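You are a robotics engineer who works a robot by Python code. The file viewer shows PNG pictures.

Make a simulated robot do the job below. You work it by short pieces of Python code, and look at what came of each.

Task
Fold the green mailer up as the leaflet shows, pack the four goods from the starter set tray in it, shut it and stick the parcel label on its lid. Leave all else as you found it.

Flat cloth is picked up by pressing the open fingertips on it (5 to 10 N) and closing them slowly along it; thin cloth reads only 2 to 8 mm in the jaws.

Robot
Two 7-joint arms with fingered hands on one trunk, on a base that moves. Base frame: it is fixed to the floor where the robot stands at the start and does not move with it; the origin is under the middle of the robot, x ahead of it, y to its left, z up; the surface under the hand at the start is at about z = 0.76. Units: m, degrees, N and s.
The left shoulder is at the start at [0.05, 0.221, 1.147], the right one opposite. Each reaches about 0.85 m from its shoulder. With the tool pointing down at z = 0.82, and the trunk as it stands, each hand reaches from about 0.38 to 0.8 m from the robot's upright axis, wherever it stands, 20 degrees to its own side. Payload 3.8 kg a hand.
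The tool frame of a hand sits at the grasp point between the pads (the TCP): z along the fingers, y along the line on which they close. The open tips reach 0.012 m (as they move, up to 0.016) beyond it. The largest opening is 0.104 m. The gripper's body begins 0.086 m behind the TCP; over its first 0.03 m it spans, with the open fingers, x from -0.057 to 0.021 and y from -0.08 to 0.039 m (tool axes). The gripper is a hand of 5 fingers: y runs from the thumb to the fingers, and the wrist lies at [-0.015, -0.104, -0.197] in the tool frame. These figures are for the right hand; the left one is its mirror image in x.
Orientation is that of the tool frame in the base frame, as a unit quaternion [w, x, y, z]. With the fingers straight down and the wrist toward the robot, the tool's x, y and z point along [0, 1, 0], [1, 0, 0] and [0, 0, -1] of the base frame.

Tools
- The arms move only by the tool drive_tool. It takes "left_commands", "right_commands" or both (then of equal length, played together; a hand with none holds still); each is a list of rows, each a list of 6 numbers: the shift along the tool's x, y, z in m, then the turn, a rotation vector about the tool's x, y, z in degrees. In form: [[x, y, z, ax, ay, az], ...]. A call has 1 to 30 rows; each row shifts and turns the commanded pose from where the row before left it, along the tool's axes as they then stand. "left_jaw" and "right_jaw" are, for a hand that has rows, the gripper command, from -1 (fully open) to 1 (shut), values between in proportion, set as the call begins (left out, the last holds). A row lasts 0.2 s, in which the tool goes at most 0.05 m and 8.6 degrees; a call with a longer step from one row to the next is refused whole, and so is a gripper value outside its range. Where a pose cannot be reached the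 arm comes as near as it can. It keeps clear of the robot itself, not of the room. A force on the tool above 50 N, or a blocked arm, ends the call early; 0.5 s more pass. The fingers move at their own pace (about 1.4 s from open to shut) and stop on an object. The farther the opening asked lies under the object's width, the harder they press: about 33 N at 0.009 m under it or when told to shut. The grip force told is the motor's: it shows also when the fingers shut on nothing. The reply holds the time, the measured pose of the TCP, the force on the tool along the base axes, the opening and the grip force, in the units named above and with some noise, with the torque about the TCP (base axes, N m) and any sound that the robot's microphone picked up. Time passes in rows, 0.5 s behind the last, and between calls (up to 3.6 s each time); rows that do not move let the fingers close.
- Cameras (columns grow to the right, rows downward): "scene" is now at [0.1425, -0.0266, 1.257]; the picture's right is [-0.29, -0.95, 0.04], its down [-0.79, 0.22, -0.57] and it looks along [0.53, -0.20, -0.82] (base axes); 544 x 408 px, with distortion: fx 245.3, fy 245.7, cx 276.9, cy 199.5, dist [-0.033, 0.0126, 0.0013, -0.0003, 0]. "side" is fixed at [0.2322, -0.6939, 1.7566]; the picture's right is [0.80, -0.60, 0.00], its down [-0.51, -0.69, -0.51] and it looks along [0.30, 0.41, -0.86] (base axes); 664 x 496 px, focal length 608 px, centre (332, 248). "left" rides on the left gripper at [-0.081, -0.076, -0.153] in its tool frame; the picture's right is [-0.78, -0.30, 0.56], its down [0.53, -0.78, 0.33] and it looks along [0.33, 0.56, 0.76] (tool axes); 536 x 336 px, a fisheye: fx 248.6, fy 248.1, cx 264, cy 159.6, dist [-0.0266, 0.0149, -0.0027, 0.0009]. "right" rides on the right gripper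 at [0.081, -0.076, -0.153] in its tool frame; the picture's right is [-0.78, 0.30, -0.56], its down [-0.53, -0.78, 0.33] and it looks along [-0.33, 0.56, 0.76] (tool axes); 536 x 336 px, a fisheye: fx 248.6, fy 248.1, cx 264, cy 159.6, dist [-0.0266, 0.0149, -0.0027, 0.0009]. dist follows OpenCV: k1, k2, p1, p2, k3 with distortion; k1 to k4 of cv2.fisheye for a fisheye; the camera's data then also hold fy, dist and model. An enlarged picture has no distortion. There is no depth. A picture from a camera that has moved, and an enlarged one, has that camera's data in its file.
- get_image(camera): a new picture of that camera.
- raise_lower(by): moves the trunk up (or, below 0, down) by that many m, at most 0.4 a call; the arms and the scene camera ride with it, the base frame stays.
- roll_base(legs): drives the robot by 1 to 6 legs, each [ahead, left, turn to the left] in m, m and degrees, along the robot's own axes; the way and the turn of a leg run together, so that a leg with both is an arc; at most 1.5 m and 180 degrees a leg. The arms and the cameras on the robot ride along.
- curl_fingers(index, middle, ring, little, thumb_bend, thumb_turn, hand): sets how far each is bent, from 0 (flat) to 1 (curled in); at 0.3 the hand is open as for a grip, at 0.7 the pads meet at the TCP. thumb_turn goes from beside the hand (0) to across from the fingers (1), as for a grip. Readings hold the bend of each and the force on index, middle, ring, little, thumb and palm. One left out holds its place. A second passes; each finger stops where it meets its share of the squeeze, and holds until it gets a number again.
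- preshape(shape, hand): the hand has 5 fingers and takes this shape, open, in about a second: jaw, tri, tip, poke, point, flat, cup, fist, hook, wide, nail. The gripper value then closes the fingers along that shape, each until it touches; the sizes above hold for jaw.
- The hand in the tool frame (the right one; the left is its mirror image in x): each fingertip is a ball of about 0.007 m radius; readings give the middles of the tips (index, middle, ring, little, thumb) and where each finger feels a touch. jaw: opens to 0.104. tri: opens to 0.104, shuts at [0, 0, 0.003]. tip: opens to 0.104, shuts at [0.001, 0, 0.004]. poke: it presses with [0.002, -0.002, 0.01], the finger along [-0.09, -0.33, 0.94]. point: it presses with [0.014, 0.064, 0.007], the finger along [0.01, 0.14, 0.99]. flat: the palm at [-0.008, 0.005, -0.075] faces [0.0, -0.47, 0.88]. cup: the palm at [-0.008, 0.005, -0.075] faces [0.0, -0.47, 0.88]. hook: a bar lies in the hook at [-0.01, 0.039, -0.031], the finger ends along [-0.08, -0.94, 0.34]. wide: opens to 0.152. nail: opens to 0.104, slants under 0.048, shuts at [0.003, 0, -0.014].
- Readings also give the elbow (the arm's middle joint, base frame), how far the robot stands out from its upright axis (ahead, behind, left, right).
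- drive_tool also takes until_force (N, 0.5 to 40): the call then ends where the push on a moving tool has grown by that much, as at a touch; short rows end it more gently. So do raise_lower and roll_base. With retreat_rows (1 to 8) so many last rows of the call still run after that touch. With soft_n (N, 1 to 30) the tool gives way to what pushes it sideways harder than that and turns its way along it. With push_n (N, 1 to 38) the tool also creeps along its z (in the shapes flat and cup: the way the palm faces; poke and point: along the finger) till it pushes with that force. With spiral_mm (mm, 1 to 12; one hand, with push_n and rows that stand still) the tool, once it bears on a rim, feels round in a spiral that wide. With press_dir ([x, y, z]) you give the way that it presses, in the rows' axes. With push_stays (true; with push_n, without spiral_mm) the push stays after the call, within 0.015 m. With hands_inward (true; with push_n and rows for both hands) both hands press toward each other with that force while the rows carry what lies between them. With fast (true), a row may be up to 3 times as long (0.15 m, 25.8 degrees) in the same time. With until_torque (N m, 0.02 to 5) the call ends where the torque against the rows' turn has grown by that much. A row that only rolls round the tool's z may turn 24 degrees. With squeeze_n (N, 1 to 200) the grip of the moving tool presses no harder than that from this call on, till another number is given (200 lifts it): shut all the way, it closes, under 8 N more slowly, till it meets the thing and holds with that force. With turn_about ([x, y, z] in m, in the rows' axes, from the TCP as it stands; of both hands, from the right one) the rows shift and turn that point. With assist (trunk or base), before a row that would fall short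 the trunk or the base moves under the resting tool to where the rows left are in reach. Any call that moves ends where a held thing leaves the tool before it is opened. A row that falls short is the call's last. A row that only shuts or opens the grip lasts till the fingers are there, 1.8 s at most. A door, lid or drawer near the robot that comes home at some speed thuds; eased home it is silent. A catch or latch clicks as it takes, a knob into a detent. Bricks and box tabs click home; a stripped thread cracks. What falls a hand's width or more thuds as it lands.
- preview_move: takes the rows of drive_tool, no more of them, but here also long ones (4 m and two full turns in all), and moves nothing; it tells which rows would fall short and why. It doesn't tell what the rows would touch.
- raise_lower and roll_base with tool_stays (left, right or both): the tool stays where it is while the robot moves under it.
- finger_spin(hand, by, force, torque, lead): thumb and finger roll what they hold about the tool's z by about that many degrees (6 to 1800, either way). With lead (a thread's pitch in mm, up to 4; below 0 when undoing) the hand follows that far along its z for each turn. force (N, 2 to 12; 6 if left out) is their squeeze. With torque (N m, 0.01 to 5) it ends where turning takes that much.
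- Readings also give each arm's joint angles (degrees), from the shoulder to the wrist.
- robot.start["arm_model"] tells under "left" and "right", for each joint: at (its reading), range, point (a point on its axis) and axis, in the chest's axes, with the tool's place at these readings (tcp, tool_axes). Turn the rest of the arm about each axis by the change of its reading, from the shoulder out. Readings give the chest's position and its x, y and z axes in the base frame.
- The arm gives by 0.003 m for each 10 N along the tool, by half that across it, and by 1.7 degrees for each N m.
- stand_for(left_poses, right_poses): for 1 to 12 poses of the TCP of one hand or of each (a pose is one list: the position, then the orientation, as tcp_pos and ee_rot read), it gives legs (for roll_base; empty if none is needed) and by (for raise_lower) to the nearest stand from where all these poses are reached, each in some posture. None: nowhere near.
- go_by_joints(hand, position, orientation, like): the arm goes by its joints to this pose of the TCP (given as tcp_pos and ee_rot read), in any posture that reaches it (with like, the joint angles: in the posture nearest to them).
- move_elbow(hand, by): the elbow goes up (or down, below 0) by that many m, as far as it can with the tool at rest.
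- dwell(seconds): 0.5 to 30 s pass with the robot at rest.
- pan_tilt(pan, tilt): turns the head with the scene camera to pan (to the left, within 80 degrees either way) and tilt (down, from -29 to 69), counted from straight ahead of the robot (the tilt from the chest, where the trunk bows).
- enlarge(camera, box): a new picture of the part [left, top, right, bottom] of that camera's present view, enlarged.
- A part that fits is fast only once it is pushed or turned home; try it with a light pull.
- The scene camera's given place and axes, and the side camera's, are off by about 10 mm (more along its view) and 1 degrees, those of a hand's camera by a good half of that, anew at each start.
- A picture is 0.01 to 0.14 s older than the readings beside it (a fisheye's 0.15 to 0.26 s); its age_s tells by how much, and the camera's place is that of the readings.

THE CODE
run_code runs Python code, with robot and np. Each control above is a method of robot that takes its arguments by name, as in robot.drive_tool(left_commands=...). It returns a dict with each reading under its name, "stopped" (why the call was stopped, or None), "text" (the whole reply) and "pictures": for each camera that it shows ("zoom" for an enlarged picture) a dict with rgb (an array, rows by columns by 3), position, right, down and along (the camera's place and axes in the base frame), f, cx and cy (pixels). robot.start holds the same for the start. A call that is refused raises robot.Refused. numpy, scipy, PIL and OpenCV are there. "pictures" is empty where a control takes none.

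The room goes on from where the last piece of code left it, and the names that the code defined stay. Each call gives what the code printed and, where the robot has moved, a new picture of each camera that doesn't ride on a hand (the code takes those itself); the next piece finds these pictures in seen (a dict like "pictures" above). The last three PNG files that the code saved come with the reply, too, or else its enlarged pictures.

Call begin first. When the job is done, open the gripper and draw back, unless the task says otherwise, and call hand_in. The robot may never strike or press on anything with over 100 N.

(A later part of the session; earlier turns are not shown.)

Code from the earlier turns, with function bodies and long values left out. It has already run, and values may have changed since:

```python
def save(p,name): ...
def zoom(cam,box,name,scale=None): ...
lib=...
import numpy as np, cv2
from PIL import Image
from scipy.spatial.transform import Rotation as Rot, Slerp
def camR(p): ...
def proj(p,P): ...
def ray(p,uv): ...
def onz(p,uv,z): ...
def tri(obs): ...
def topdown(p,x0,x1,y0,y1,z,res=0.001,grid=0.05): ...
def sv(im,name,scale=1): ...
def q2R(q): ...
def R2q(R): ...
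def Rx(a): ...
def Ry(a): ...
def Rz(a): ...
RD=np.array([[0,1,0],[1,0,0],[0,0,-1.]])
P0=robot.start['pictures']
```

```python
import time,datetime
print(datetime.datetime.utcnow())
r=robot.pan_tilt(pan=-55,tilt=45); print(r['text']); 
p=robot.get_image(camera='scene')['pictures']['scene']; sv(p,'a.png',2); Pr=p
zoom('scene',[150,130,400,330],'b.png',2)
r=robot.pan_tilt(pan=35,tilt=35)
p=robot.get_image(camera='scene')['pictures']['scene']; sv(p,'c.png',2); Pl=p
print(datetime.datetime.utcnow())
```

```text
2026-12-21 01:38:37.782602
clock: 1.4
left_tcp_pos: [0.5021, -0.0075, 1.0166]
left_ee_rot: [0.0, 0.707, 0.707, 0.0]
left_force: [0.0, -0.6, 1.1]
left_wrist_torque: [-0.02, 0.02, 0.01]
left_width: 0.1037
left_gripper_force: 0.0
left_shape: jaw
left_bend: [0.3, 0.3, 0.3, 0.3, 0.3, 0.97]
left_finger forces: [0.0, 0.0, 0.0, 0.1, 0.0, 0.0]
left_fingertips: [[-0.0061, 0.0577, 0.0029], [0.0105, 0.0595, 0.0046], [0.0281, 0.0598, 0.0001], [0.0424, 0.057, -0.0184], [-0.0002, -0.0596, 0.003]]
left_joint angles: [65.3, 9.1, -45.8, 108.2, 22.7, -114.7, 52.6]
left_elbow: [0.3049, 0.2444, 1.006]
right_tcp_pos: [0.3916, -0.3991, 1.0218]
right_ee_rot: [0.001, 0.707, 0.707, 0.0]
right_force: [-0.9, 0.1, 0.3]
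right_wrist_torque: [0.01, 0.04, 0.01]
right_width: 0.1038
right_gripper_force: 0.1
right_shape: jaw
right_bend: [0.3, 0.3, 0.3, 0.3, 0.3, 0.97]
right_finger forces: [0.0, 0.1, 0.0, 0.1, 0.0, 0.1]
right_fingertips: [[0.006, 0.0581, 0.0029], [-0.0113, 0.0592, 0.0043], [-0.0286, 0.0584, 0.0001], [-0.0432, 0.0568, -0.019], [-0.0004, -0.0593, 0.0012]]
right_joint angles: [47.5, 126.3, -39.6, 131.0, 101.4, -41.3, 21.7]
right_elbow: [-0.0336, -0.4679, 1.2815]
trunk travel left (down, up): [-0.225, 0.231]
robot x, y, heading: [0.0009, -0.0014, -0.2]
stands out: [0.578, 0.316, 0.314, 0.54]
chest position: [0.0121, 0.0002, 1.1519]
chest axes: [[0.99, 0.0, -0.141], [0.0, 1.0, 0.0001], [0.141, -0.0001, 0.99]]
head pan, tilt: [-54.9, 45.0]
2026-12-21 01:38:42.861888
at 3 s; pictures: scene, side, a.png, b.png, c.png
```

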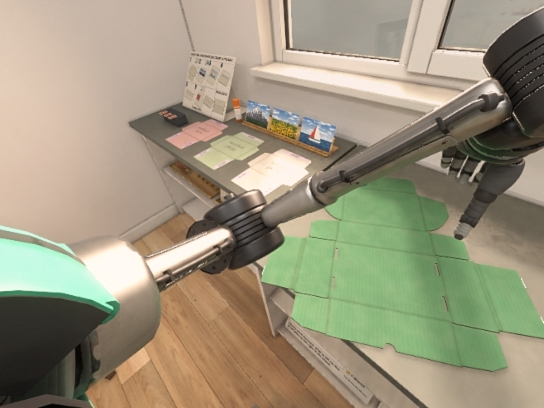

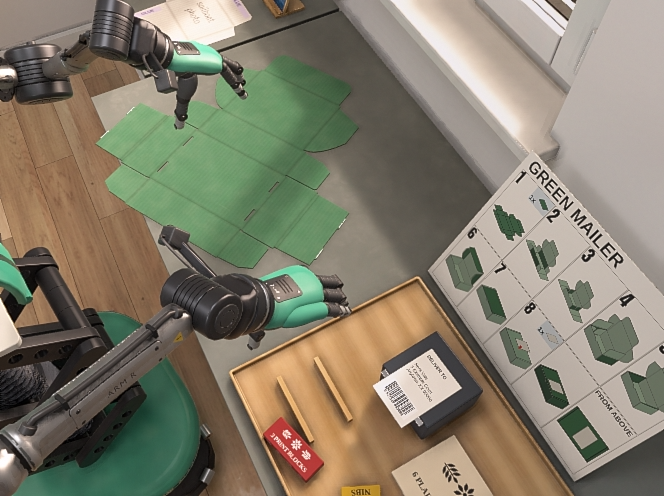

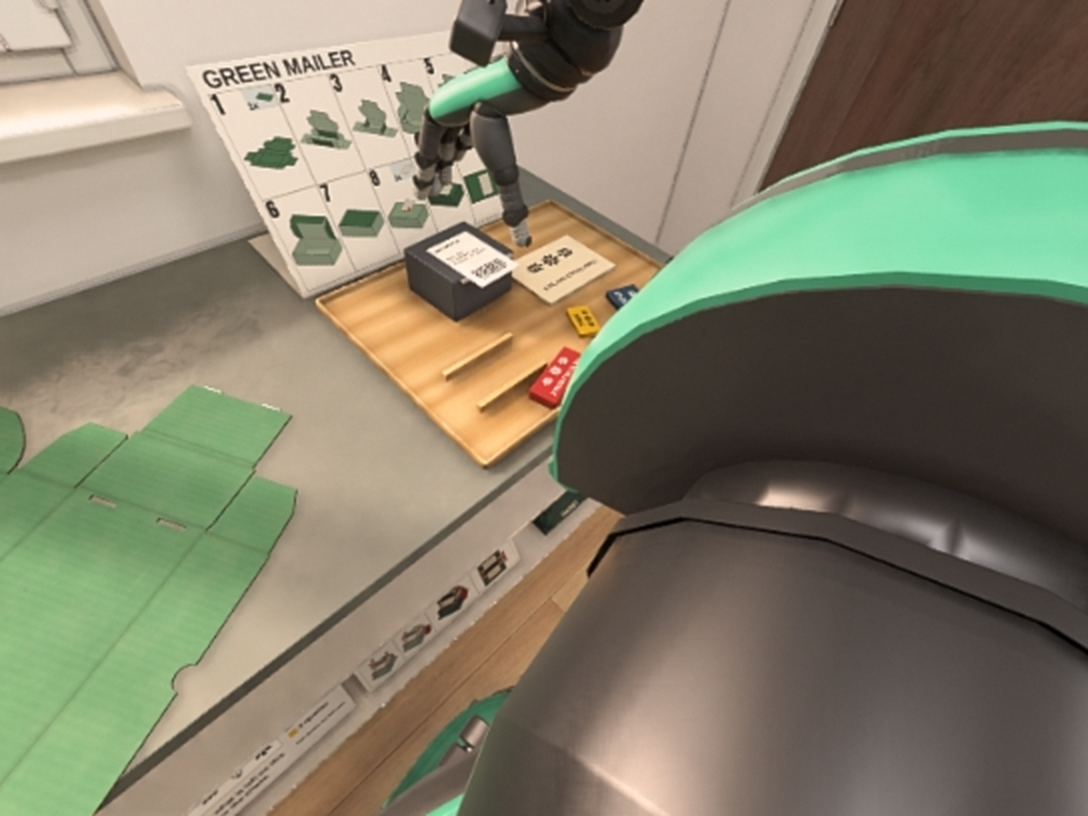

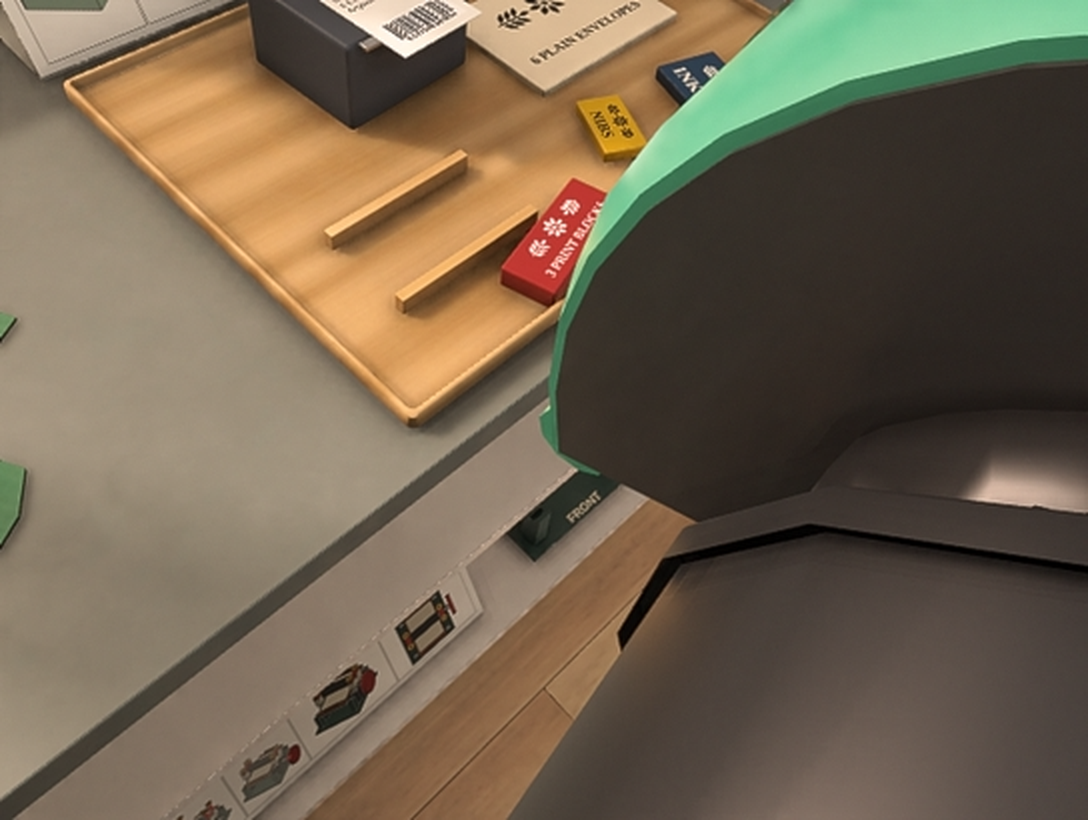

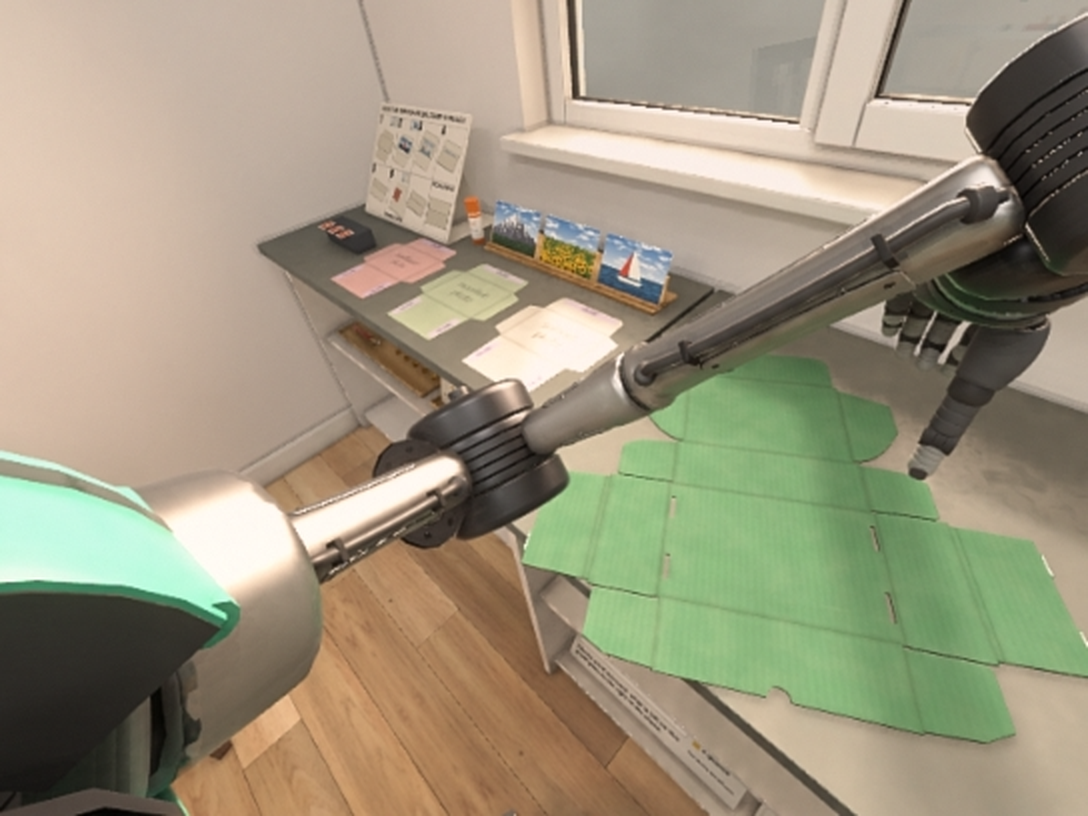

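```python
lib2 = r'''
S={'r':None,'cmd':{}}
def upd(r,sync=()):
    S['r']=r
    for h in ('left','right'):
        if h in sync or h not in S['cmd']: S['cmd'][h]=(np.array(r[h+'_tcp_pos'],float),q2R(r[h+'_ee_rot']))
    return r
def pose(h):
    r=S['r']; return np.array(r[h+'_tcp_pos'],float),q2R(r[h+'_ee_rot'])
def tips(h):
    p,R=pose(h); return p+np.array(S['r'][h+'_fingertips'])@R.T
def st(hs=('left','right'),r=None):
    r=r or S['r']
    if isinstance(hs,str): hs=(hs,)
    for h in hs:
        cp,cR=S['cmd'][h]; p,R=pose(h)
        print(h[0],'p',p,'dcmd',np.round((p-cp)*1000,1),'%.1fdeg'%np.degrees(Rot.from_matrix(cR.T@R).magnitude()),'F',r[h+'_force'],'w',r[h+'_width'],'ff',r[h+'_finger forces'],'q',np.round(r[h+'_joint angles']).astype(int).tolist())
    ex=[l for l in r['text'].split('\n') if not (l.startswith(('left_','right_','clock','trunk travel','robot x','stands out','chest ','head pan')))]
    if ex or r['stopped']: print('  !!',r['stopped'],ex)
def interp(p0,R0,p1,R1,n):
    rv=Rot.from_matrix(R0.T@R1).as_rotvec()
    return [(p0+(p1-p0)*t,R0@Rot.from_rotvec(rv*t).as_matrix()) for t in np.arange(1,n+1)/n]
def nsteps(p0,R0,p1,R1,v,w):
    return max(1,int(np.ceil(max(np.linalg.norm(p1-p0)/v,np.degrees(Rot.from_matrix(R0.T@R1).magnitude())/w)-1e-6)))
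def torows(p,R,path):
    rows=[]
    for p1,R1 in path:
        rows.append([float(x) for x in np.r_[R.T@(p1-p),np.degrees(Rot.from_matrix(R.T@R1).as_rotvec())]]); p,R=p1,R1
    return rows
def play(paths,quiet=False,**kw):
    n=max(len(v) for v in paths.values())
    paths={h:list(v)+[v[-1]]*(n-len(v)) for h,v in paths.items()}
    for i in range(0,n,30):
        a={h+'_commands':torows(*S['cmd'][h],v[i:i+30]) for h,v in paths.items()}
        r=robot.drive_tool(**a,**kw); upd(r)
        bad=bool(r['stopped'])
        for h,v in paths.items():
            S['cmd'][h]=v[i:i+30][-1]
            if bad or 'push_n' in kw or 'soft_n' in kw: S['cmd'][h]=pose(h)
        if bad: break
    if not quiet or r['stopped']: st(tuple(paths))
    return r
def mkpath(h,wps,v=0.04,w=7.5):
    p,R=S['cmd'][h]; path=[]
    for p1,R1 in wps:
        p1=p if p1 is None else np.array(p1,float); R1=R if R1 is None else R1
        path+=interp(p,R,p1,R1,nsteps(p,R,p1,R1,v,w)); p,R=p1,R1
    return path
def go(h,p=None,R=None,v=0.04,w=7.5,**kw): return play({h:mkpath(h,[(p,R)],v,w)},**kw)
def via(h,wps,v=0.04,w=7.5,**kw): return play({h:mkpath(h,wps,v,w)},**kw)
def rel(h,d,**kw): return go(h,S['cmd'][h][0]+np.array(d,float),**kw)
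def go2(L,Rr,v=0.04,w=7.5,**kw):
    T={}
    for h,(p,R) in (('left',L),('right',Rr)):
        T[h]=(S['cmd'][h][0] if p is None else np.array(p,float), S['cmd'][h][1] if R is None else R)
    n=max(nsteps(*S['cmd'][h],*T[h],v,w) for h in T)
    return play({h:interp(*S['cmd'][h],*T[h],n) for h in T},**kw)
def jaw(h,val,n=1,**kw): return play({h:[S['cmd'][h]]*n},**{h+'_jaw':val},**kw)
def pic(c): return robot.get_image(camera=c)['pictures'][c]
def zm(c,box): return robot.enlarge(camera=c,box=[int(b) for b in box])['pictures']['zoom']
def prev(h,wps):
    path=[(np.array(p,float),R) for p,R in wps]
    r=robot.preview_move(**{h+'_commands':torows(*S['cmd'][h],path)}); return r['text']
AM=robot.start['arm_model']
def chest():
    r=S['r']; return np.array(r['chest position']),np.array(r['chest axes']).T
def fk(h,q,ch=None,full=False):
    m=AM[h]; c,C=ch or chest(); R=np.eye(3); t=np.zeros(3); pts=[]; axs=[]
    for i in range(7):
        a=np.array(m['axis'][i]); a=a/np.linalg.norm(a); o=np.array(m['point'][i])
        pts.append(c+C@(R@o+t)); axs.append(C@R@a)
        Q=Rot.from_rotvec(a*np.radians(q[i]-m['at'][i])).as_matrix()
        t=R@(o-Q@o)+t; R=R@Q
    p=c+C@(R@np.array(m['tcp'])+t); Rt=C@R@np.array(m['tool_axes']).T
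    return (p,Rt,np.array(pts),np.array(axs)) if full else (p,Rt)
def ik(h,p,R,q0,ch=None,it=60,marg=2):
    rg=np.array(AM[h]['range']); lo=rg[:,0]+marg; hi=rg[:,1]-marg; q=np.clip(np.array(q0,float),lo,hi)
    for k in range(it):
        pp,RR,pts,axs=fk(h,q,ch,True)
        e=np.r_[p-pp,0.2*Rot.from_matrix(R@RR.T).as_rotvec()]
        if np.linalg.norm(e)<2e-4: break
        J=np.r_[np.cross(axs,pp-pts).T,0.2*axs.T]; free=np.ones(7,bool)
        for _ in range(3):
            Jf=J*free; dq=np.degrees(Jf.T@np.linalg.solve(Jf@Jf.T+2e-4*np.eye(6),e))
            b=((q<=lo)&(dq<0))|((q>=hi)&(dq>0))
            if not (b&free).any(): break
            free&=~b
        dq*=min(1,20/max(1e-9,np.abs(dq).max())); q=np.clip(q+dq,lo,hi)
    return q,np.linalg.norm(e)
'''
open('lib2.py','w').write(lib2); exec(lib2)
upd(robot.pan_tilt(pan=0,tilt=50))
for h in ('left','right'):
    print(fk(h,S['r'][h+'_joint angles'],full=True)[:3],pose(h)[0])
st()
print(robot.preview_move(left_commands=[[0.2,0,0,0,0,0]])['text'])
```

```text
(array([ 0.5023, -0.007 ,  1.0167]), array([[-0.0008,  1.    , -0.0001],
       [ 1.    ,  0.0008,  0.0005],
       [ 0.0005, -0.0001, -1.    ]]), array([[0.0514, 0.1524, 1.1465],
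       [0.0514, 0.2214, 1.1465],
       [0.1242, 0.2352, 1.0997],
       [0.3078, 0.2467, 1.0059],
       [0.3555, 0.1688, 1.0655],
       [0.3979, 0.0078, 1.2139],
       [0.431 , 0.0079, 1.17  ]])) [ 0.5021 -0.0075  1.0166]
(array([ 0.392 , -0.3976,  1.022 ]), array([[-0.0001,  1.    ,  0.0006],
       [ 1.    , -0.    , -0.0001],
       [-0.0002,  0.0006, -1.    ]]), array([[ 0.0514, -0.1518,  1.1465],
       [ 0.0514, -0.2208,  1.1466],
       [ 0.0185, -0.2914,  1.1866],
       [-0.031 , -0.4673,  1.2828],
       [ 0.0773, -0.467 ,  1.2706],
       [ 0.2875, -0.4126,  1.2192],
       [ 0.3205, -0.4126,  1.1753]])) [ 0.3916 -0.3991  1.0218]
l p [ 0.5021 -0.0075  1.0166] dcmd [0. 0. 0.] 0.0deg F [0.5, 0.0, 0.7] w 0.1037 ff [0.1, 0.0, 0.0, 0.0, 0.0, 0.0] q [65, 9, -46, 108, 23, -115, 53]
r p [ 0.3916 -0.3991  1.0218] dcmd [0. 0. 0.] 0.0deg F [0.5, 0.1, 0.5] w 0.1038 ff [0.0, 0.0, 0.0, 0.0, 0.0, 0.0] q [48, 126, -40, 131, 101, -41, 22]
every row is in reach
left fingertips at the last pose, as now bent (base frame): [[0.559, 0.186, 1.014], [0.56, 0.203, 1.013], [0.561, 0.22, 1.017], [0.558, 0.235, 1.036], [0.442, 0.192, 1.015]]
at 5 s; pictures: scene, side
```

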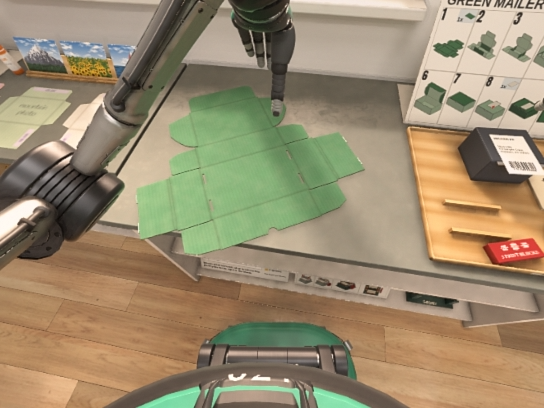

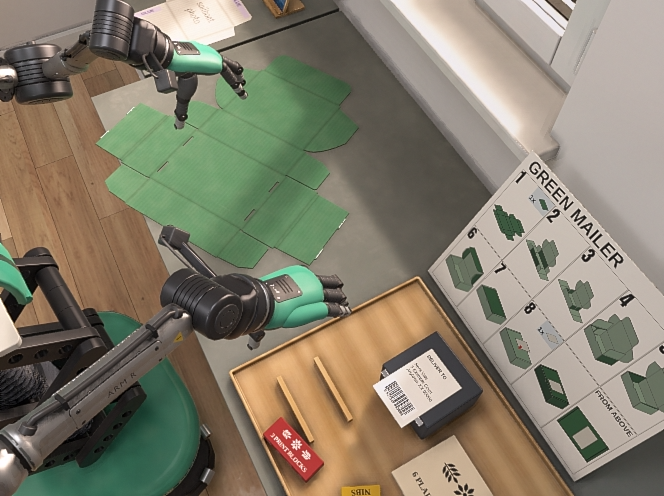

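```python
ims=[];SH={}
for sh in ['point','poke','flat','nail','hook','tip']:
    r=upd(robot.preshape(shape=sh,hand='left')); SH[sh]=(r['left_bend'],r['left_fingertips'])
    print(sh,r['left_bend'],r['left_fingertips'],r['left_width'])
    z=zm('side',[110,15,280,142]); ims.append(cv2.resize(z['rgb'],(440,330)))
sv(np.vstack([np.hstack(ims[:3]),np.hstack(ims[3:])]),'a.png')
r=upd(robot.preshape(shape='jaw',hand='left'))
```

```text
point [0.26, 0.98, 0.97, 0.95, 0.99, 0.58] [[-0.0135, 0.0621, 0.0011], [0.0097, -0.0066, -0.0537], [0.0258, -0.0098, -0.0593], [0.037, -0.0111, -0.0605], [-0.018, 0.0327, -0.0272]] 0.0
poke [0.64, 0.9, 0.93, 0.92, 0.0, 0.06] [[-0.001, 0.0084, 0.0047], [0.0093, -0.0027, -0.0426], [0.0246, -0.0066, -0.0519], [0.0378, -0.0085, -0.0555], [-0.037, 0.0395, -0.0311]] 0.0
flat [0.04, 0.03, 0.05, 0.17, 0.34, 0.25] [[-0.0098, 0.091, -0.0179], [0.011, 0.1026, -0.0165], [0.033, 0.0928, -0.0167], [0.0549, 0.0667, -0.027], [-0.0462, 0.0527, -0.0436]] 0.0
nail [0.3, 0.9, 0.93, 0.92, 0.32, 0.91] [[-0.0013, 0.0592, 0.0022], [0.0088, -0.0027, -0.0421], [0.0251, -0.0069, -0.0508], [0.0383, -0.0081, -0.0544], [-0.0062, -0.0547, 0.0027]] 0.1
hook [0.59, 0.49, 0.53, 0.63, 0.78, 0.14] [[-0.0079, 0.0337, -0.0161], [0.01, 0.0394, -0.0076], [0.0283, 0.035, -0.0126], [0.0484, 0.0251, -0.0279], [-0.0473, 0.0496, -0.0421]] 0.0399
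tip [0.31, 0.91, 0.92, 0.93, 0.33, 0.96] [[-0.0011, 0.0568, 0.003], [0.0096, -0.0039, -0.0443], [0.0256, -0.0062, -0.0498], [0.0393, -0.0066, -0.0569], [-0.0066, -0.0538, 0.0031]] 0.0972
at 14 s; pictures: scene, side, a.png
```

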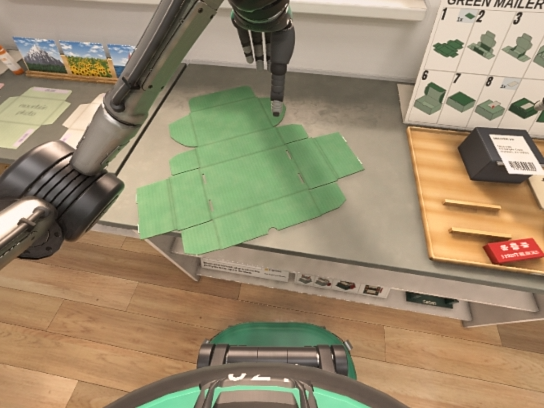

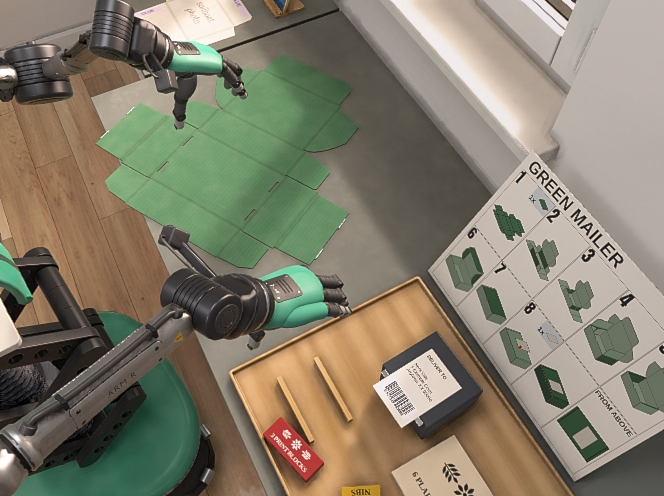

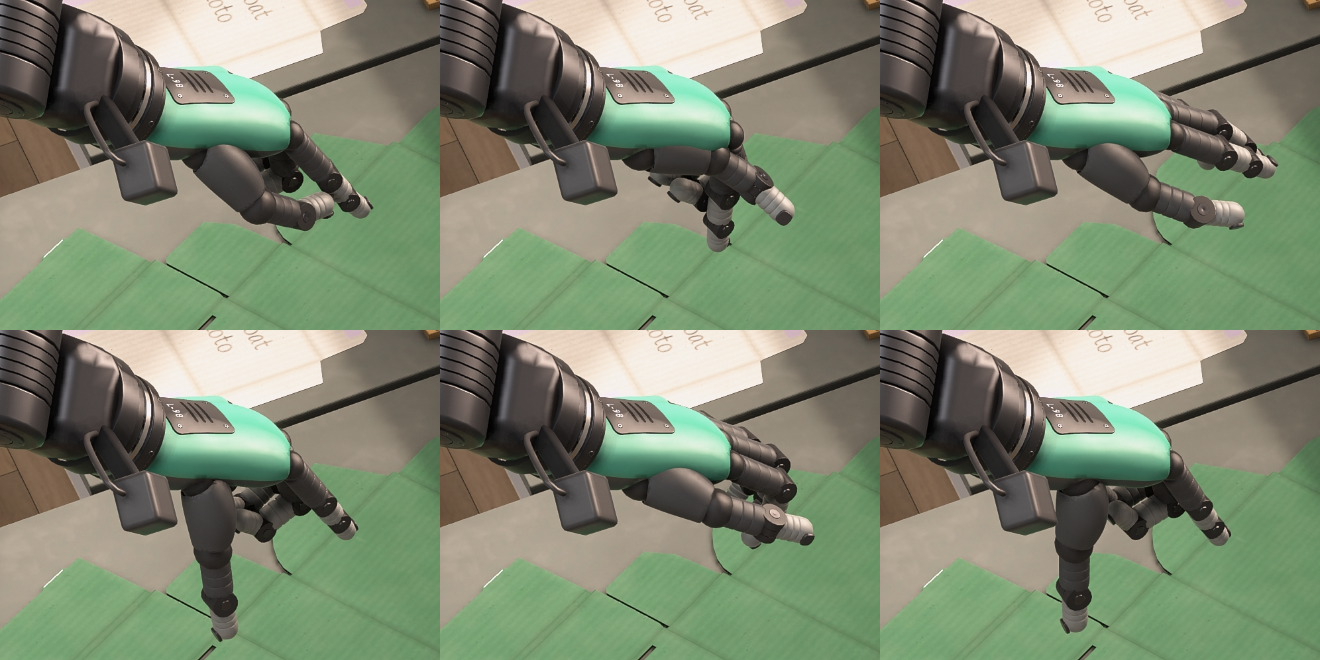

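```python
V=[]
def grab(c):
    p=pic(c); V.append((c,p)); return p
grab('scene');grab('side');grab('left')
go('left',[0.50,0.15,1.0],Rz(-25)@RD); robot.dwell(seconds=0.5); grab('left')
go('left',[0.58,0.22,0.95],Rz(-45)@RD); robot.dwell(seconds=0.5); grab('left')
go('left',[0.45,0.30,1.0],Rz(-60)@RD); robot.dwell(seconds=0.5); grab('left')
go('left',[0.42,0.40,1.02],Rz(-30)@RD); robot.dwell(seconds=0.5); grab('left')
grab('scene');grab('side')
go('right',[0.50,-0.2,1.0],Rz(25)@RD); robot.dwell(seconds=0.5); grab('right')
go('right',[0.55,-0.1,0.97],Rz(45)@RD); robot.dwell(seconds=0.5); grab('right')
go('right',[0.45,-0.15,0.95],Rz(70)@RD); robot.dwell(seconds=0.5); grab('right')
ims=[cv2.resize(p['rgb'],(402,252)) for c,p in V if c in('left','right')]
sv(np.vstack([np.hstack(ims[:4]),np.hstack(ims[4:8])]),'a.png')
```

```text
l p [0.5014 0.1478 1.0007] dcmd [ 1.4 -2.2  0.7] 0.1deg F [0.7, -0.9, 0.1] w 0.0953 ff [0.0, 0.0, 0.0, 0.0, 0.1, 0.0] q [52, 38, -26, 119, 52, -96, 20]
  !! None ["left joints allow a turn about the tool's z of: [190.0, -160.0]"]
l p [0.5809 0.2193 0.9513] dcmd [ 0.9 -0.7  1.3] 0.3deg F [-0.5, -0.1, -0.8] w 0.0953 ff [0.0, 0.0, 0.0, 0.1, 0.0, 0.0] q [54, 39, -24, 92, 66, -85, -19]
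  !! None ["left joints allow a turn about the tool's z of: [80.0, -190.0]"]
l p [0.4484 0.2989 0.9997] dcmd [-1.6 -1.1 -0.3] 0.4deg F [0.0, 0.1, -0.4] w 0.0953 ff [0.1, 0.0, 0.0, 0.0, 0.0, 0.1] q [32, 59, 1, 111, 91, -93, -31]
  !! None ["left joints allow a turn about the tool's z of: [150.0, -100.0]"]
l p [0.4188 0.4012 1.0177] dcmd [-1.2  1.2 -2.3] 0.3deg F [0.9, 0.1, 0.0] w 0.0953 ff [0.1, 0.1, 0.0, 0.0, 0.0, 0.1] q [9, 59, 32, 116, 82, -95, -16]
  !! None ["left joints allow a turn about the tool's z of: [80.0, -90.0]"]
r p [ 0.4983 -0.1991  0.9993] dcmd [-1.7  0.9 -0.7] 0.2deg F [0.7, -0.1, 0.6] w 0.1036 ff [0.0, 0.1, 0.0, 0.1, 0.0, 0.0] q [-21, 126, 28, 119, 98, -36, 28]
  !! None ["right joints allow a turn about the tool's z of: [120.0, -130.0]"]
r p [ 0.553  -0.0979  0.969 ] dcmd [ 3.   2.1 -1. ] 0.4deg F [0.9, 0.4, 0.5] w 0.1036 ff [0.0, 0.0, 0.0, 0.1, 0.0, 0.0] q [-46, 140, 47, 101, 114, -32, 2]
  !! None ["right joints allow a turn about the tool's z of: [70.0, -50.0]"]
r p [ 0.4502 -0.1482  0.9497] dcmd [ 0.2  1.8 -0.3] 0.4deg F [0.4, 0.8, 0.1] w 0.1036 ff [0.1, 0.0, 0.0, 0.0, 0.1, 0.0] q [-48, 118, 51, 116, 121, -44, -33]
  !! None ["right joints allow a turn about the tool's z of: [140.0, -100.0]"]
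at 32 s; pictures: scene, side, a.png
```

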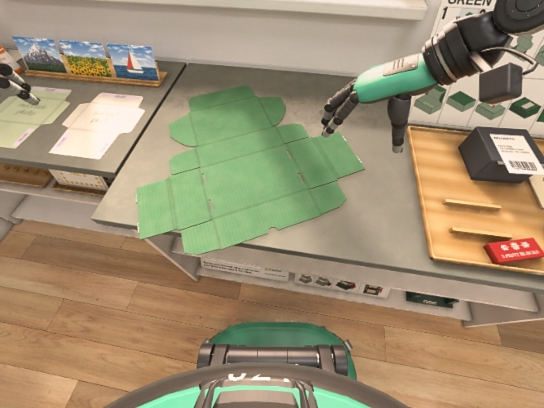

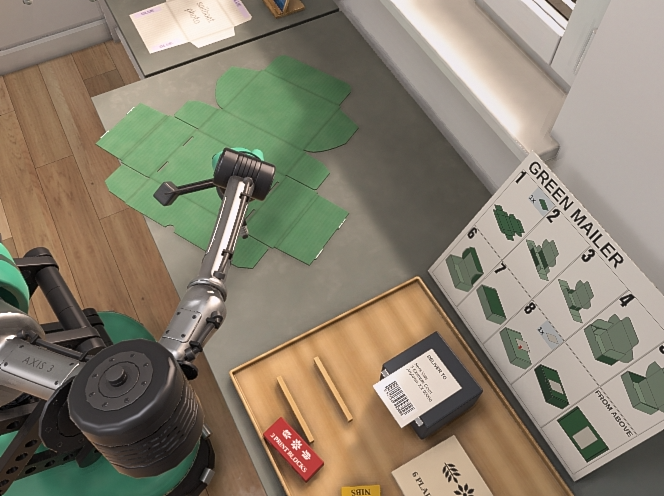

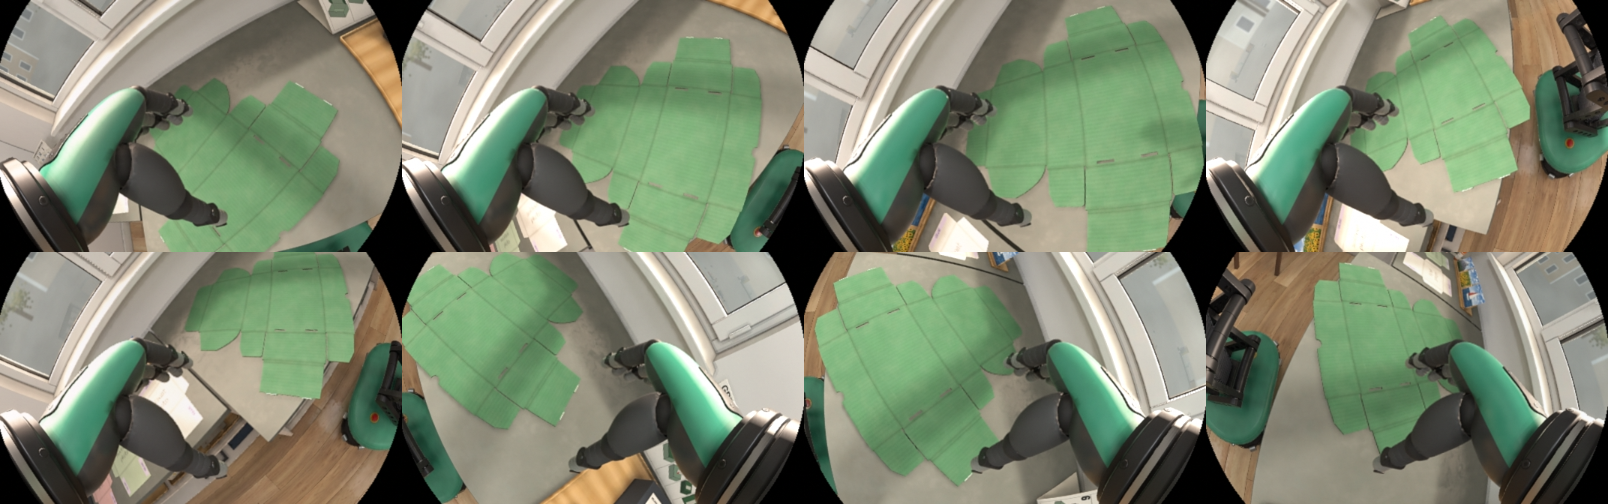

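```python
lib2=lib2.replace("'chest ','head pan')","'chest ','head pan','left joints allow','right joints allow')"); open('lib2.py','w').write(lib2)
_S=S; exec(lib2); S=_S
upd(robot.preshape(shape='point',hand='right'))
go('right',[0.40,-0.29,0.83],Rz(40)@RD)
print(tips('right')[0])
go('right',[0.40,-0.29,0.79])
r=go('right',[0.40,-0.29,0.75],v=0.003,until_force=3)
print(r['text'])
r=upd(robot.dwell(seconds=1)); st('right'); print(tips('right')[0])
```

```text
r p [ 0.398  -0.288   0.8293] dcmd [-2.   2.  -0.7] 0.2deg F [-0.5, 0.1, -0.3] w 0.0002 ff [0.0, 0.0, 0.0, 0.1, 0.0, 0.0] q [-48, 82, 36, 126, 81, -40, -12]
[ 0.435  -0.2402  0.8262]
r p [ 0.396  -0.289   0.7913] dcmd [-4.   1.   1.3] 0.2deg F [0.0, 0.1, 0.3] w 0.0002 ff [0.1, 0.1, 0.0, 0.0, 0.1, 0.0] q [-50, 87, 30, 123, 78, -30, -10]
r p [ 0.3999 -0.288   0.7656] dcmd [0. 0. 0.] 0.0deg F [-0.2, -0.8, 2.5] w 0.0002 ff [1.6, 0.0, 0.0, 0.1, 0.0, 0.1] q [-54, 94, 26, 120, 76, -22, -6]
  !! stopped in row 11 (right hand): the force on the tool changed by as much as was asked; the commanded pose now lies on the row's line, as far along as the tool got ["stopped in row 11 (right hand): the force on the tool changed by as much as was asked; the commanded pose now lies on the row's line, as far along as the tool got"]
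clock: 41.6
left_tcp_pos: [0.4198, 0.4009, 1.0204]
left_ee_rot: [0.0, 0.867, 0.499, 0.001]
left_force: [-0.1, -0.4, -0.3]
left_wrist_torque: [-0.02, 0.02, 0.02]
left_width: 0.0953
left_gripper_force: 0.0
left_shape: jaw
left_bend: [0.31, 0.3, 0.3, 0.31, 0.35, 0.97]
left_finger forces: [0.0, 0.1, 0.1, 0.0, 0.1, 0.0]
left_fingertips: [[-0.0066, 0.059, 0.0029], [0.0107, 0.0595, 0.004], [0.0276, 0.0601, 0.001], [0.0429, 0.0574, -0.0189], [0.0, -0.059, 0.0017]]
left_joint angles: [9.3, 58.9, 32.1, 115.4, 82.3, -95.0, -15.9]
left_elbow: [0.0779, 0.4787, 1.0091]
right_tcp_pos: [0.3999, -0.288, 0.7656]
right_ee_rot: [0.002, 0.424, 0.906, 0.001]
right_force: [-0.2, -0.8, 2.5]
right_wrist_torque: [0.07, -0.08, -0.02]
right_width: 0.0002
right_gripper_force: 0.2
right_shape: point
right_bend: [0.29, 1.0, 1.0, 1.0, 0.99, 0.87]
right_finger forces: [1.6, 0.0, 0.0, 0.1, 0.0, 0.1]
right_fingertips: [[0.0142, 0.0632, 0.0002], [-0.0093, -0.0066, -0.0582], [-0.0252, -0.0106, -0.0636], [-0.0372, -0.0103, -0.066], [0.0179, 0.0319, -0.0272]]
right_touch: [[0.0142, 0.0636, 0.0063], -, -, -, -]
right_joint angles: [-53.8, 94.0, 26.4, 119.5, 76.5, -21.5, -5.7]
right_elbow: [0.0927, -0.5113, 1.1441]
right joints allow a turn about the tool's z of: [0.0, 0.0]
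trunk travel left (down, up): [-0.226, 0.23]
robot x, y, heading: [0.0009, -0.0014, -0.2]
stands out: [0.5, 0.316, 0.547, 0.579]
chest position: [0.0106, 0.0, 1.153]
chest axes: [[0.9902, 0.0, -0.1396], [0.0, 1.0, -0.0001], [0.1396, 0.0001, 0.9902]]
head pan, tilt: [0.0, 50.0]
stopped in row 11 (right hand): the force on the tool changed by as much as was asked; the commanded pose now lies on the row's line, as far along as the tool got
r p [ 0.3984 -0.2885  0.7657] dcmd [-1.5 -0.5  0.1] 0.0deg F [-0.5, 1.0, 1.8] w 0.0002 ff [1.7, 0.0, 0.0, 0.0, 0.0, 0.0] q [-54, 94, 26, 120, 76, -22, -6]
[ 0.4378 -0.2371  0.7657]
at 43 s; pictures: scene, side
```

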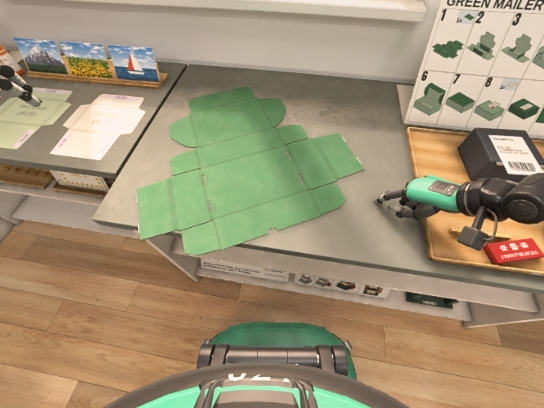

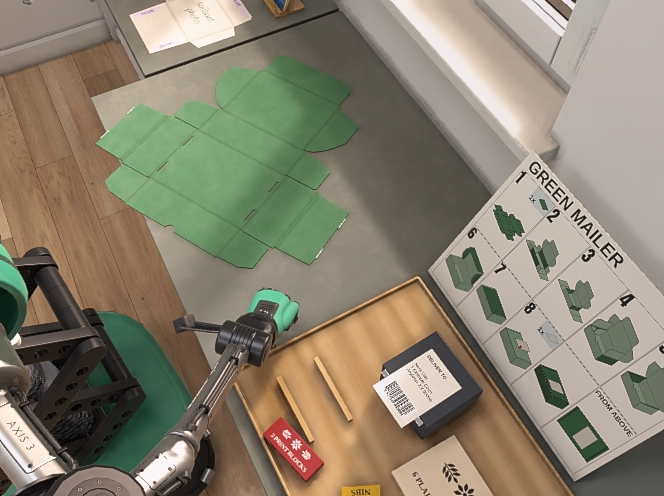

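```python
ZT=0.7595
go('right',[0.40,-0.30,0.98],Rz(30)@RD); upd(robot.dwell(seconds=1)); st('right'); grab('right')
for pan,tilt in [(25,40),(-20,55),(10,62),(0,50)]:
    upd(robot.pan_tilt(pan=pan,tilt=tilt)); robot.dwell(seconds=0.5); grab('scene')
Zs=zm('side',[85,45,375,275]); Zc=zm('scene',[125,75,375,262])
print({k:v for k,v in Zs.items() if k!='rgb'},Zs['rgb'].shape)
print({k:v for k,v in Zc.items() if k!='rgb'},Zc['rgb'].shape)
sv(topdown(Zs,0.25,0.95,-0.3,0.4,0.762,res=0.0007),'a.png')
```

```text
r p [ 0.4007 -0.3012  0.981 ] dcmd [ 0.7 -1.2  1. ] 0.5deg F [0.5, -0.2, -0.2] w 0.0958 ff [0.0, 0.0, 0.1, 0.1, 0.0, 0.0] q [-33, 76, 51, 132, 88, -67, 1]
r p [ 0.4008 -0.3012  0.9805] dcmd [ 0.8 -1.2  0.5] 0.7deg F [0.0, -0.9, 0.2] w 0.0958 ff [0.1, 0.0, 0.0, 0.0, 0.0, 0.0] q [-33, 76, 51, 132, 88, -67, 1]
{'position': array([ 0.2322, -0.6939,  1.7566]), 'right': array([ 0.8021, -0.5973,  0.    ]), 'down': array([-0.5145, -0.691 , -0.5077]), 'along': array([ 0.3033,  0.4072, -0.8615]), 'f': 1310.0, 'cx': 552.0, 'cy': 437.8, 'age_s': 0.11} (496, 664, 3)
{'position': array([0.1427, 0.0001, 1.2542]), 'right': array([ 0.0012, -1.    , -0.0002]), 'down': array([-0.8491, -0.0009, -0.5283]), 'along': array([ 0.5283,  0.0007, -0.8491]), 'f': 525.4, 'cx': 330.9, 'cy': 273.0, 'age_s': 0.121} (410, 544, 3)
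at 57 s; pictures: scene, side, a.png
```

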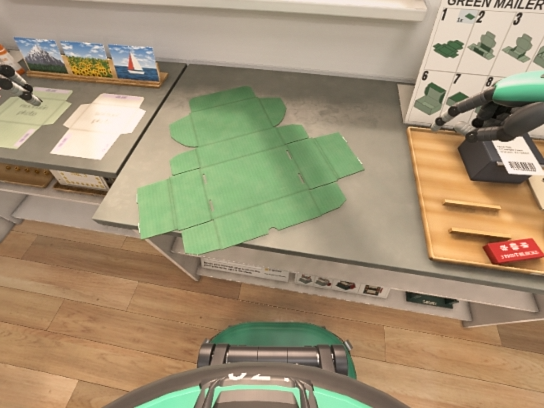

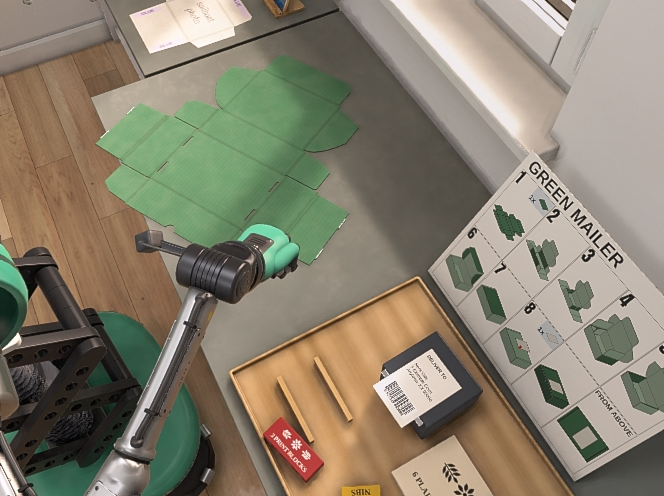

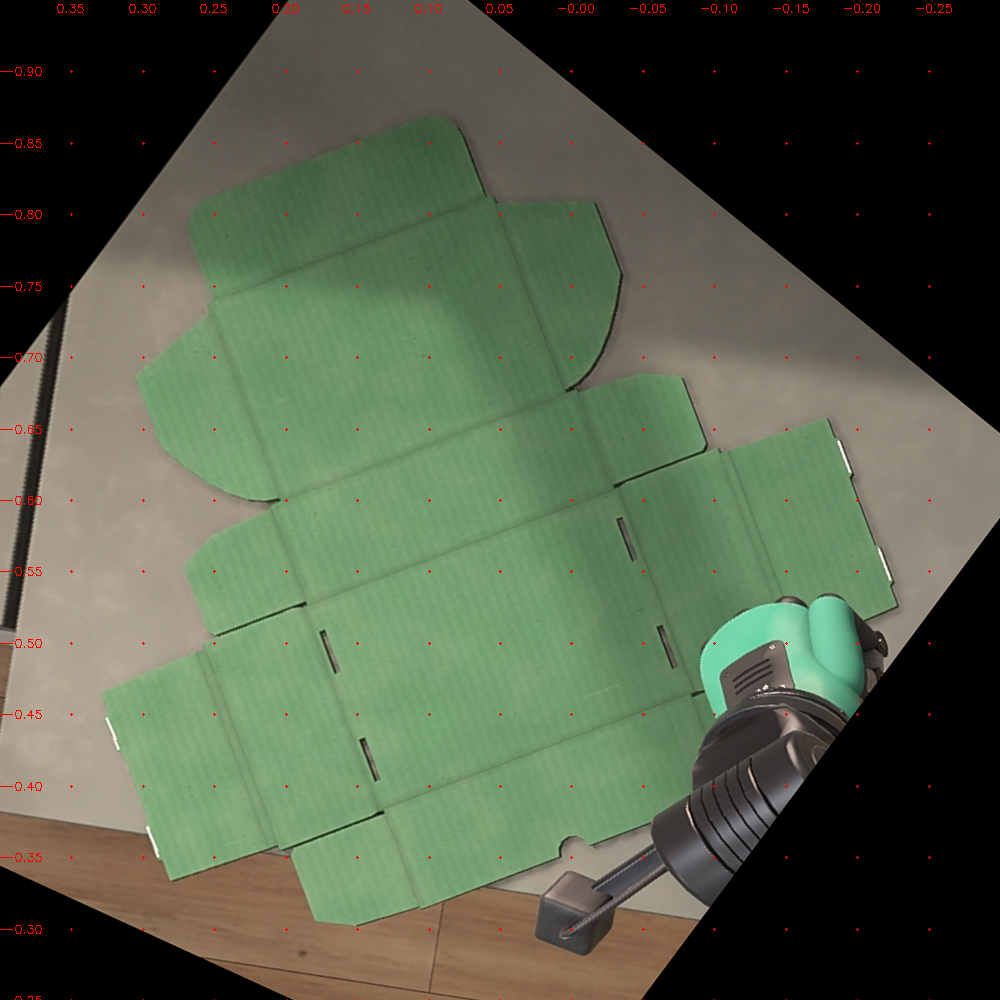

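```python
from scipy.optimize import least_squares
LMpx=np.array([(330,651),(369,759),(626,538),(667,646),(101,694),(170,880),(828,419),(898,606),(136,376),(595,203),(621,273),(682,378),(316,921),(185,569),(572,838),(279,499),(568,390),(305,603),(383,812),(616,486),(216,635),(290,849),(210,305),(495,200),(195,212),(452,118),(712,448)],float)
LM0=np.c_[0.95-LMpx[:,1]*0.0007,0.4-LMpx[:,0]*0.0007,np.full(len(LMpx),0.762)]
CAL={c:np.zeros(6) for c in('scene','side','left','right')}
def fix(c,p,cal=None):
    cal=CAL[c] if cal is None else cal; R=camR(p); q=dict(p)
    q['position']=p['position']+R.T@cal[:3]; R2=Rot.from_rotvec(cal[3:]).as_matrix()@R
    q['right'],q['down'],q['along']=R2; return q
def patch(p,X,hw,res=0.0007):
    a=np.arange(-hw,hw+1)*res; A,B=np.meshgrid(a,a,indexing='ij')
    uv=proj(p,np.stack([X[0]-A,X[1]-B,np.full_like(A,X[2])],-1)).astype(np.float32)
    H,W=p['rgb'].shape[:2]
    if uv[...,0].min()<0 or uv[...,1].min()<0 or uv[...,0].max()>W-1 or uv[...,1].max()>H-1: return None
    im=p['rgb'].astype(np.float32); g=(im[...,1]-0.5*(im[...,0]+im[...,2]))/(im.sum(-1)+60)
    return cv2.GaussianBlur(cv2.remap(g,uv[...,0],uv[...,1],cv2.INTER_CUBIC),(0,0),1.5)
ref=[p for c,p in V if c=='side'][1]
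T=[patch(ref,X,28) for X in LM0]
LM=LM0.copy(); names=list(CAL)
for itn,srch in enumerate([50,12,8]):
    obs=[]
    for vi,(c,p) in enumerate(V):
        q=fix(c,p)
        for k,X in enumerate(LM):
            I=patch(q,X,28+srch)
            if I is None: continue
            M=cv2.matchTemplate(I,T[k],cv2.TM_CCOEFF_NORMED); i,j=np.unravel_index(M.argmax(),M.shape)
            if M[i,j]<0.85 or min(i,j)==0 or max(i,j)==2*srch: continue
            di=0.5*(M[i-1,j]-M[i+1,j])/(M[i-1,j]-2*M[i,j]+M[i+1,j]); dj=0.5*(M[i,j-1]-M[i,j+1])/(M[i,j-1]-2*M[i,j]+M[i,j+1])
            obs.append((vi,k,*proj(q,X-np.array([i+di-srch,j+dj-srch,0])*0.0007)))
    obs=np.array(obs)
    def res(x):
        cal=x[:24].reshape(4,6); L=np.c_[x[24:].reshape(-1,2),np.full(len(LM),0.762)]; out=[]
        for vi,(c,p) in enumerate(V):
            o=obs[obs[:,0]==vi]
            if len(o): out.append((proj(fix(c,p,cal[names.index(c)]),L[o[:,1].astype(int)])-o[:,2:]).ravel())
        out.append((cal/np.array([0.01]*3+[0.017]*3)).ravel()*0.7)
        return np.concatenate(out)
    s=least_squares(res,np.r_[np.concatenate([CAL[c] for c in names]),LM[:,:2].ravel()],loss='soft_l1',f_scale=0.7,x_scale=0.01)
    for i,c in enumerate(names): CAL[c]=s.x[6*i:6*i+6]
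    LM[:,:2]=s.x[24:].reshape(-1,2)
    print(len(obs),np.median(np.abs(s.fun)),np.sqrt(np.mean(s.fun**2)))
for c in names: print(c,CAL[c][:3]*1000,np.degrees(CAL[c][3:]))
for vi,(c,p) in enumerate(V):
    o=obs[obs[:,0]==vi]; e=onz(fix(c,p),o[:,2:],0.762)-LM[o[:,1].astype(int)]; print(c,len(o),np.median(e,0)[:2]*1000,np.median(np.abs(e[:,:2]))*1000)
print((LM-LM0).mean(0))
```

```text
352 0.14372883855576646 1.2895277794989661
350 0.12710206137921887 0.2934649981721841
349 0.11935799985148776 0.27374467717776546
scene [12.5683 -2.5551  5.1685] [0.6069 0.6544 0.073 ]
side [-0.5508 -1.0171 -1.5679] [-0.2611 -0.3074 -0.2215]
left [-1.4199 -1.943   9.9649] [-0.2355 -0.318  -0.2101]
right [ 2.6269 -4.4377 -0.4886] [ 0.3303 -0.6547 -0.002 ]
scene 22 [ 0.0868 -0.024 ] 0.1405767697184486
side 24 [-0.0105  0.0045] 0.11945561242924976
left 12 [-651.0686 -417.6931] 417.6931164621578
left 19 [-283.625  -23.213] 175.86403640096898
left 17 [-312.9555  147.8774] 197.11665215439106
left 17 [-425.9154  512.2949] 484.4995117923987
left 21 [-502.0549  168.4508] 301.60150916059337
scene 23 [-0.0159  0.1647] 0.22180028694719633
side 26 [0.0106 0.0183] 0.15436669355848448
right 20 [-153.8139  184.046 ] 212.99906406471908
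right 24 [-171.0948  138.4939] 233.28396535948903
right 16 [-353.4967   13.5342] 170.4290869174856
right 15 [-124.6736  144.2898] 158.0447698786907
scene 24 [-0.2293  0.0304] 0.34273278662805273
scene 23 [ 0.3793 -0.286 ] 0.3598264544220492
scene 23 [-0.39   -0.0443] 0.22020324851023798
scene 23 [0.0154 0.0381] 0.1710474431285136
[0.0108 0.0049 0.    ]
at 57 s; pictures: none, as the robot has not moved
```

```python
lib3=r'''
def ray(p,uv):
    uv=np.asarray(uv,float).reshape(-1,2); f=p['f']; fy=p.get('fy',f); m=p.get('model',None)
    n=(uv-[p['cx'],p['cy']])/[f,fy]
    if m=='fisheye':
        k=p['dist']; td=np.linalg.norm(n,axis=1); th=td.copy()
        for _ in range(20): th=td/(1+k[0]*th**2+k[1]*th**4+k[2]*th**6+k[3]*th**8)
        d=np.c_[n/np.maximum(td,1e-9)[:,None]*np.sin(th)[:,None],np.cos(th)]
    else:
        if m is not None and 'dist' in p:
            k=p['dist']; x,y=n[:,0].copy(),n[:,1].copy()
            for _ in range(20):
                r2=x*x+y*y; dd=1+k[0]*r2+k[1]*r2**2+k[4]*r2**3
                x,y=(n[:,0]-2*k[2]*x*y-k[3]*(r2+2*x*x))/dd,(n[:,1]-k[2]*(r2+2*y*y)-2*k[3]*x*y)/dd
            n=np.c_[x,y]
        d=np.c_[n,np.ones(len(n))]
    d=d@camR(p); return d/np.linalg.norm(d,axis=1,keepdims=True)
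def fix(c,p,cal=None):
    cal=CAL[c] if cal is None else cal; R=camR(p); q=dict(p)
    q['position']=p['position']+R.T@cal[:3]; R2=Rot.from_rotvec(cal[3:]).as_matrix()@R
    q['right'],q['down'],q['along']=R2; return q
def pic(c): return fix(c,robot.get_image(camera=c)['pictures'][c])
def zm(c,box): return fix(c,robot.enlarge(camera=c,box=[int(b) for b in box])['pictures']['zoom'])
def zat(c,X,rad):
    p=pic(c); X=np.array(X,float); uv=proj(p,X); h=rad*p['f']/np.linalg.norm(X-p['position'])
    H,W=p['rgb'].shape[:2]; hw=h*W/H
    b=[max(0,uv[0]-hw),max(0,uv[1]-h),min(W,uv[0]+hw),min(H,uv[1]+h)]
    return zm(c,b)
def planeview(p,O,ex,ey,u0,u1,v0,v1,res=0.0007,grid=0.02):
    # picture: up = ex (u), left = ey (v)
    us=np.arange(u1,u0,-res); vs=np.arange(v1,v0,-res); U,Vv=np.meshgrid(us,vs,indexing='ij')
    uv=proj(p,np.array(O)+U[...,None]*np.array(ex)+Vv[...,None]*np.array(ey)).astype(np.float32)
    im=cv2.remap(np.ascontiguousarray(p['rgb']),uv[...,0],uv[...,1],cv2.INTER_CUBIC)
    if grid:
        for u in np.arange(np.ceil(u0/grid)*grid,u1,grid):
            r=int(round((u1-u)/res)); cv2.putText(im,'%d'%round(u*1000),(2,r+4),0,0.35,(255,0,0),1)
            for v in np.arange(np.ceil(v0/grid)*grid,v1,grid): cv2.circle(im,(int(round((v1-v)/res)),r),1,(255,0,0),-1)
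        for v in np.arange(np.ceil(v0/grid)*grid,v1,grid):
            cv2.putText(im,'%d'%round(v*1000),(int(round((v1-v)/res))-10,10),0,0.33,(255,0,0),1)
    return im
'''
open('lib3.py','w').write(lib3); exec(lib3)
for vi,(c,p) in enumerate(V):
    o=obs[obs[:,0]==vi]; e=onz(fix(c,p),o[:,2:],0.762)-LM[o[:,1].astype(int)]; print(c,len(o),np.round(np.median(e,0)[:2]*1000,1),end='; ')
C0=LM[:4].mean(0); d=(LM[0]+LM[2]-LM[1]-LM[3]); d2=(LM[4]+LM[5]-LM[6]-LM[7])
print(C0,np.degrees(np.arctan2(d[1],d[0])),np.degrees(np.arctan2(d2[1],d2[0]))-90)
th0=np.degrees(np.arctan2(d2[1],d2[0]))-90
print(S['r']['right_shape'],S['r']['right_bend'])
go('right',[0.38,-0.40,0.98],Rz(20)@RD)
Zs=zm('side',[85,45,375,275])
B=Rz(th0)
sv(planeview(Zs,C0,B[:,0],B[:,1],-0.18,0.40,-0.31,0.31,res=0.0005),'a.png')
```

```text
scene 22 [ 0.1 -0. ]; side 24 [-0.  0.]; left 12 [-0.  -0.7]; left 19 [0.7 0.1]; left 17 [-0.4  0.5]; left 17 [-0.2 -0.1]; left 21 [0.2 0. ]; scene 23 [-0.   0.2]; side 26 [0. 0.]; right 20 [-0.4 -0.6]; right 24 [ 0.2 -0.1]; right 16 [0.3 0.5]; right 15 [-0.1  1.2]; scene 24 [-0.2  0. ]; scene 23 [ 0.4 -0.3]; scene 23 [-0.4 -0. ]; scene 23 [0. 0.]; [0.5062 0.0558 0.762 ] 20.07285233696933 20.306803206552175
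point [0.29, 1.0, 1.0, 1.0, 0.99, 0.87]
r p [ 0.3848 -0.4021  0.978 ] dcmd [ 4.8 -2.1 -2. ] 0.5deg F [-0.8, 0.2, -0.1] w 0.0958 ff [0.1, 0.1, 0.0, 0.1, 0.0, 0.0] q [-34, 63, 59, 126, 86, -76, -7]
at 60 s; pictures: scene, side, a.png
```

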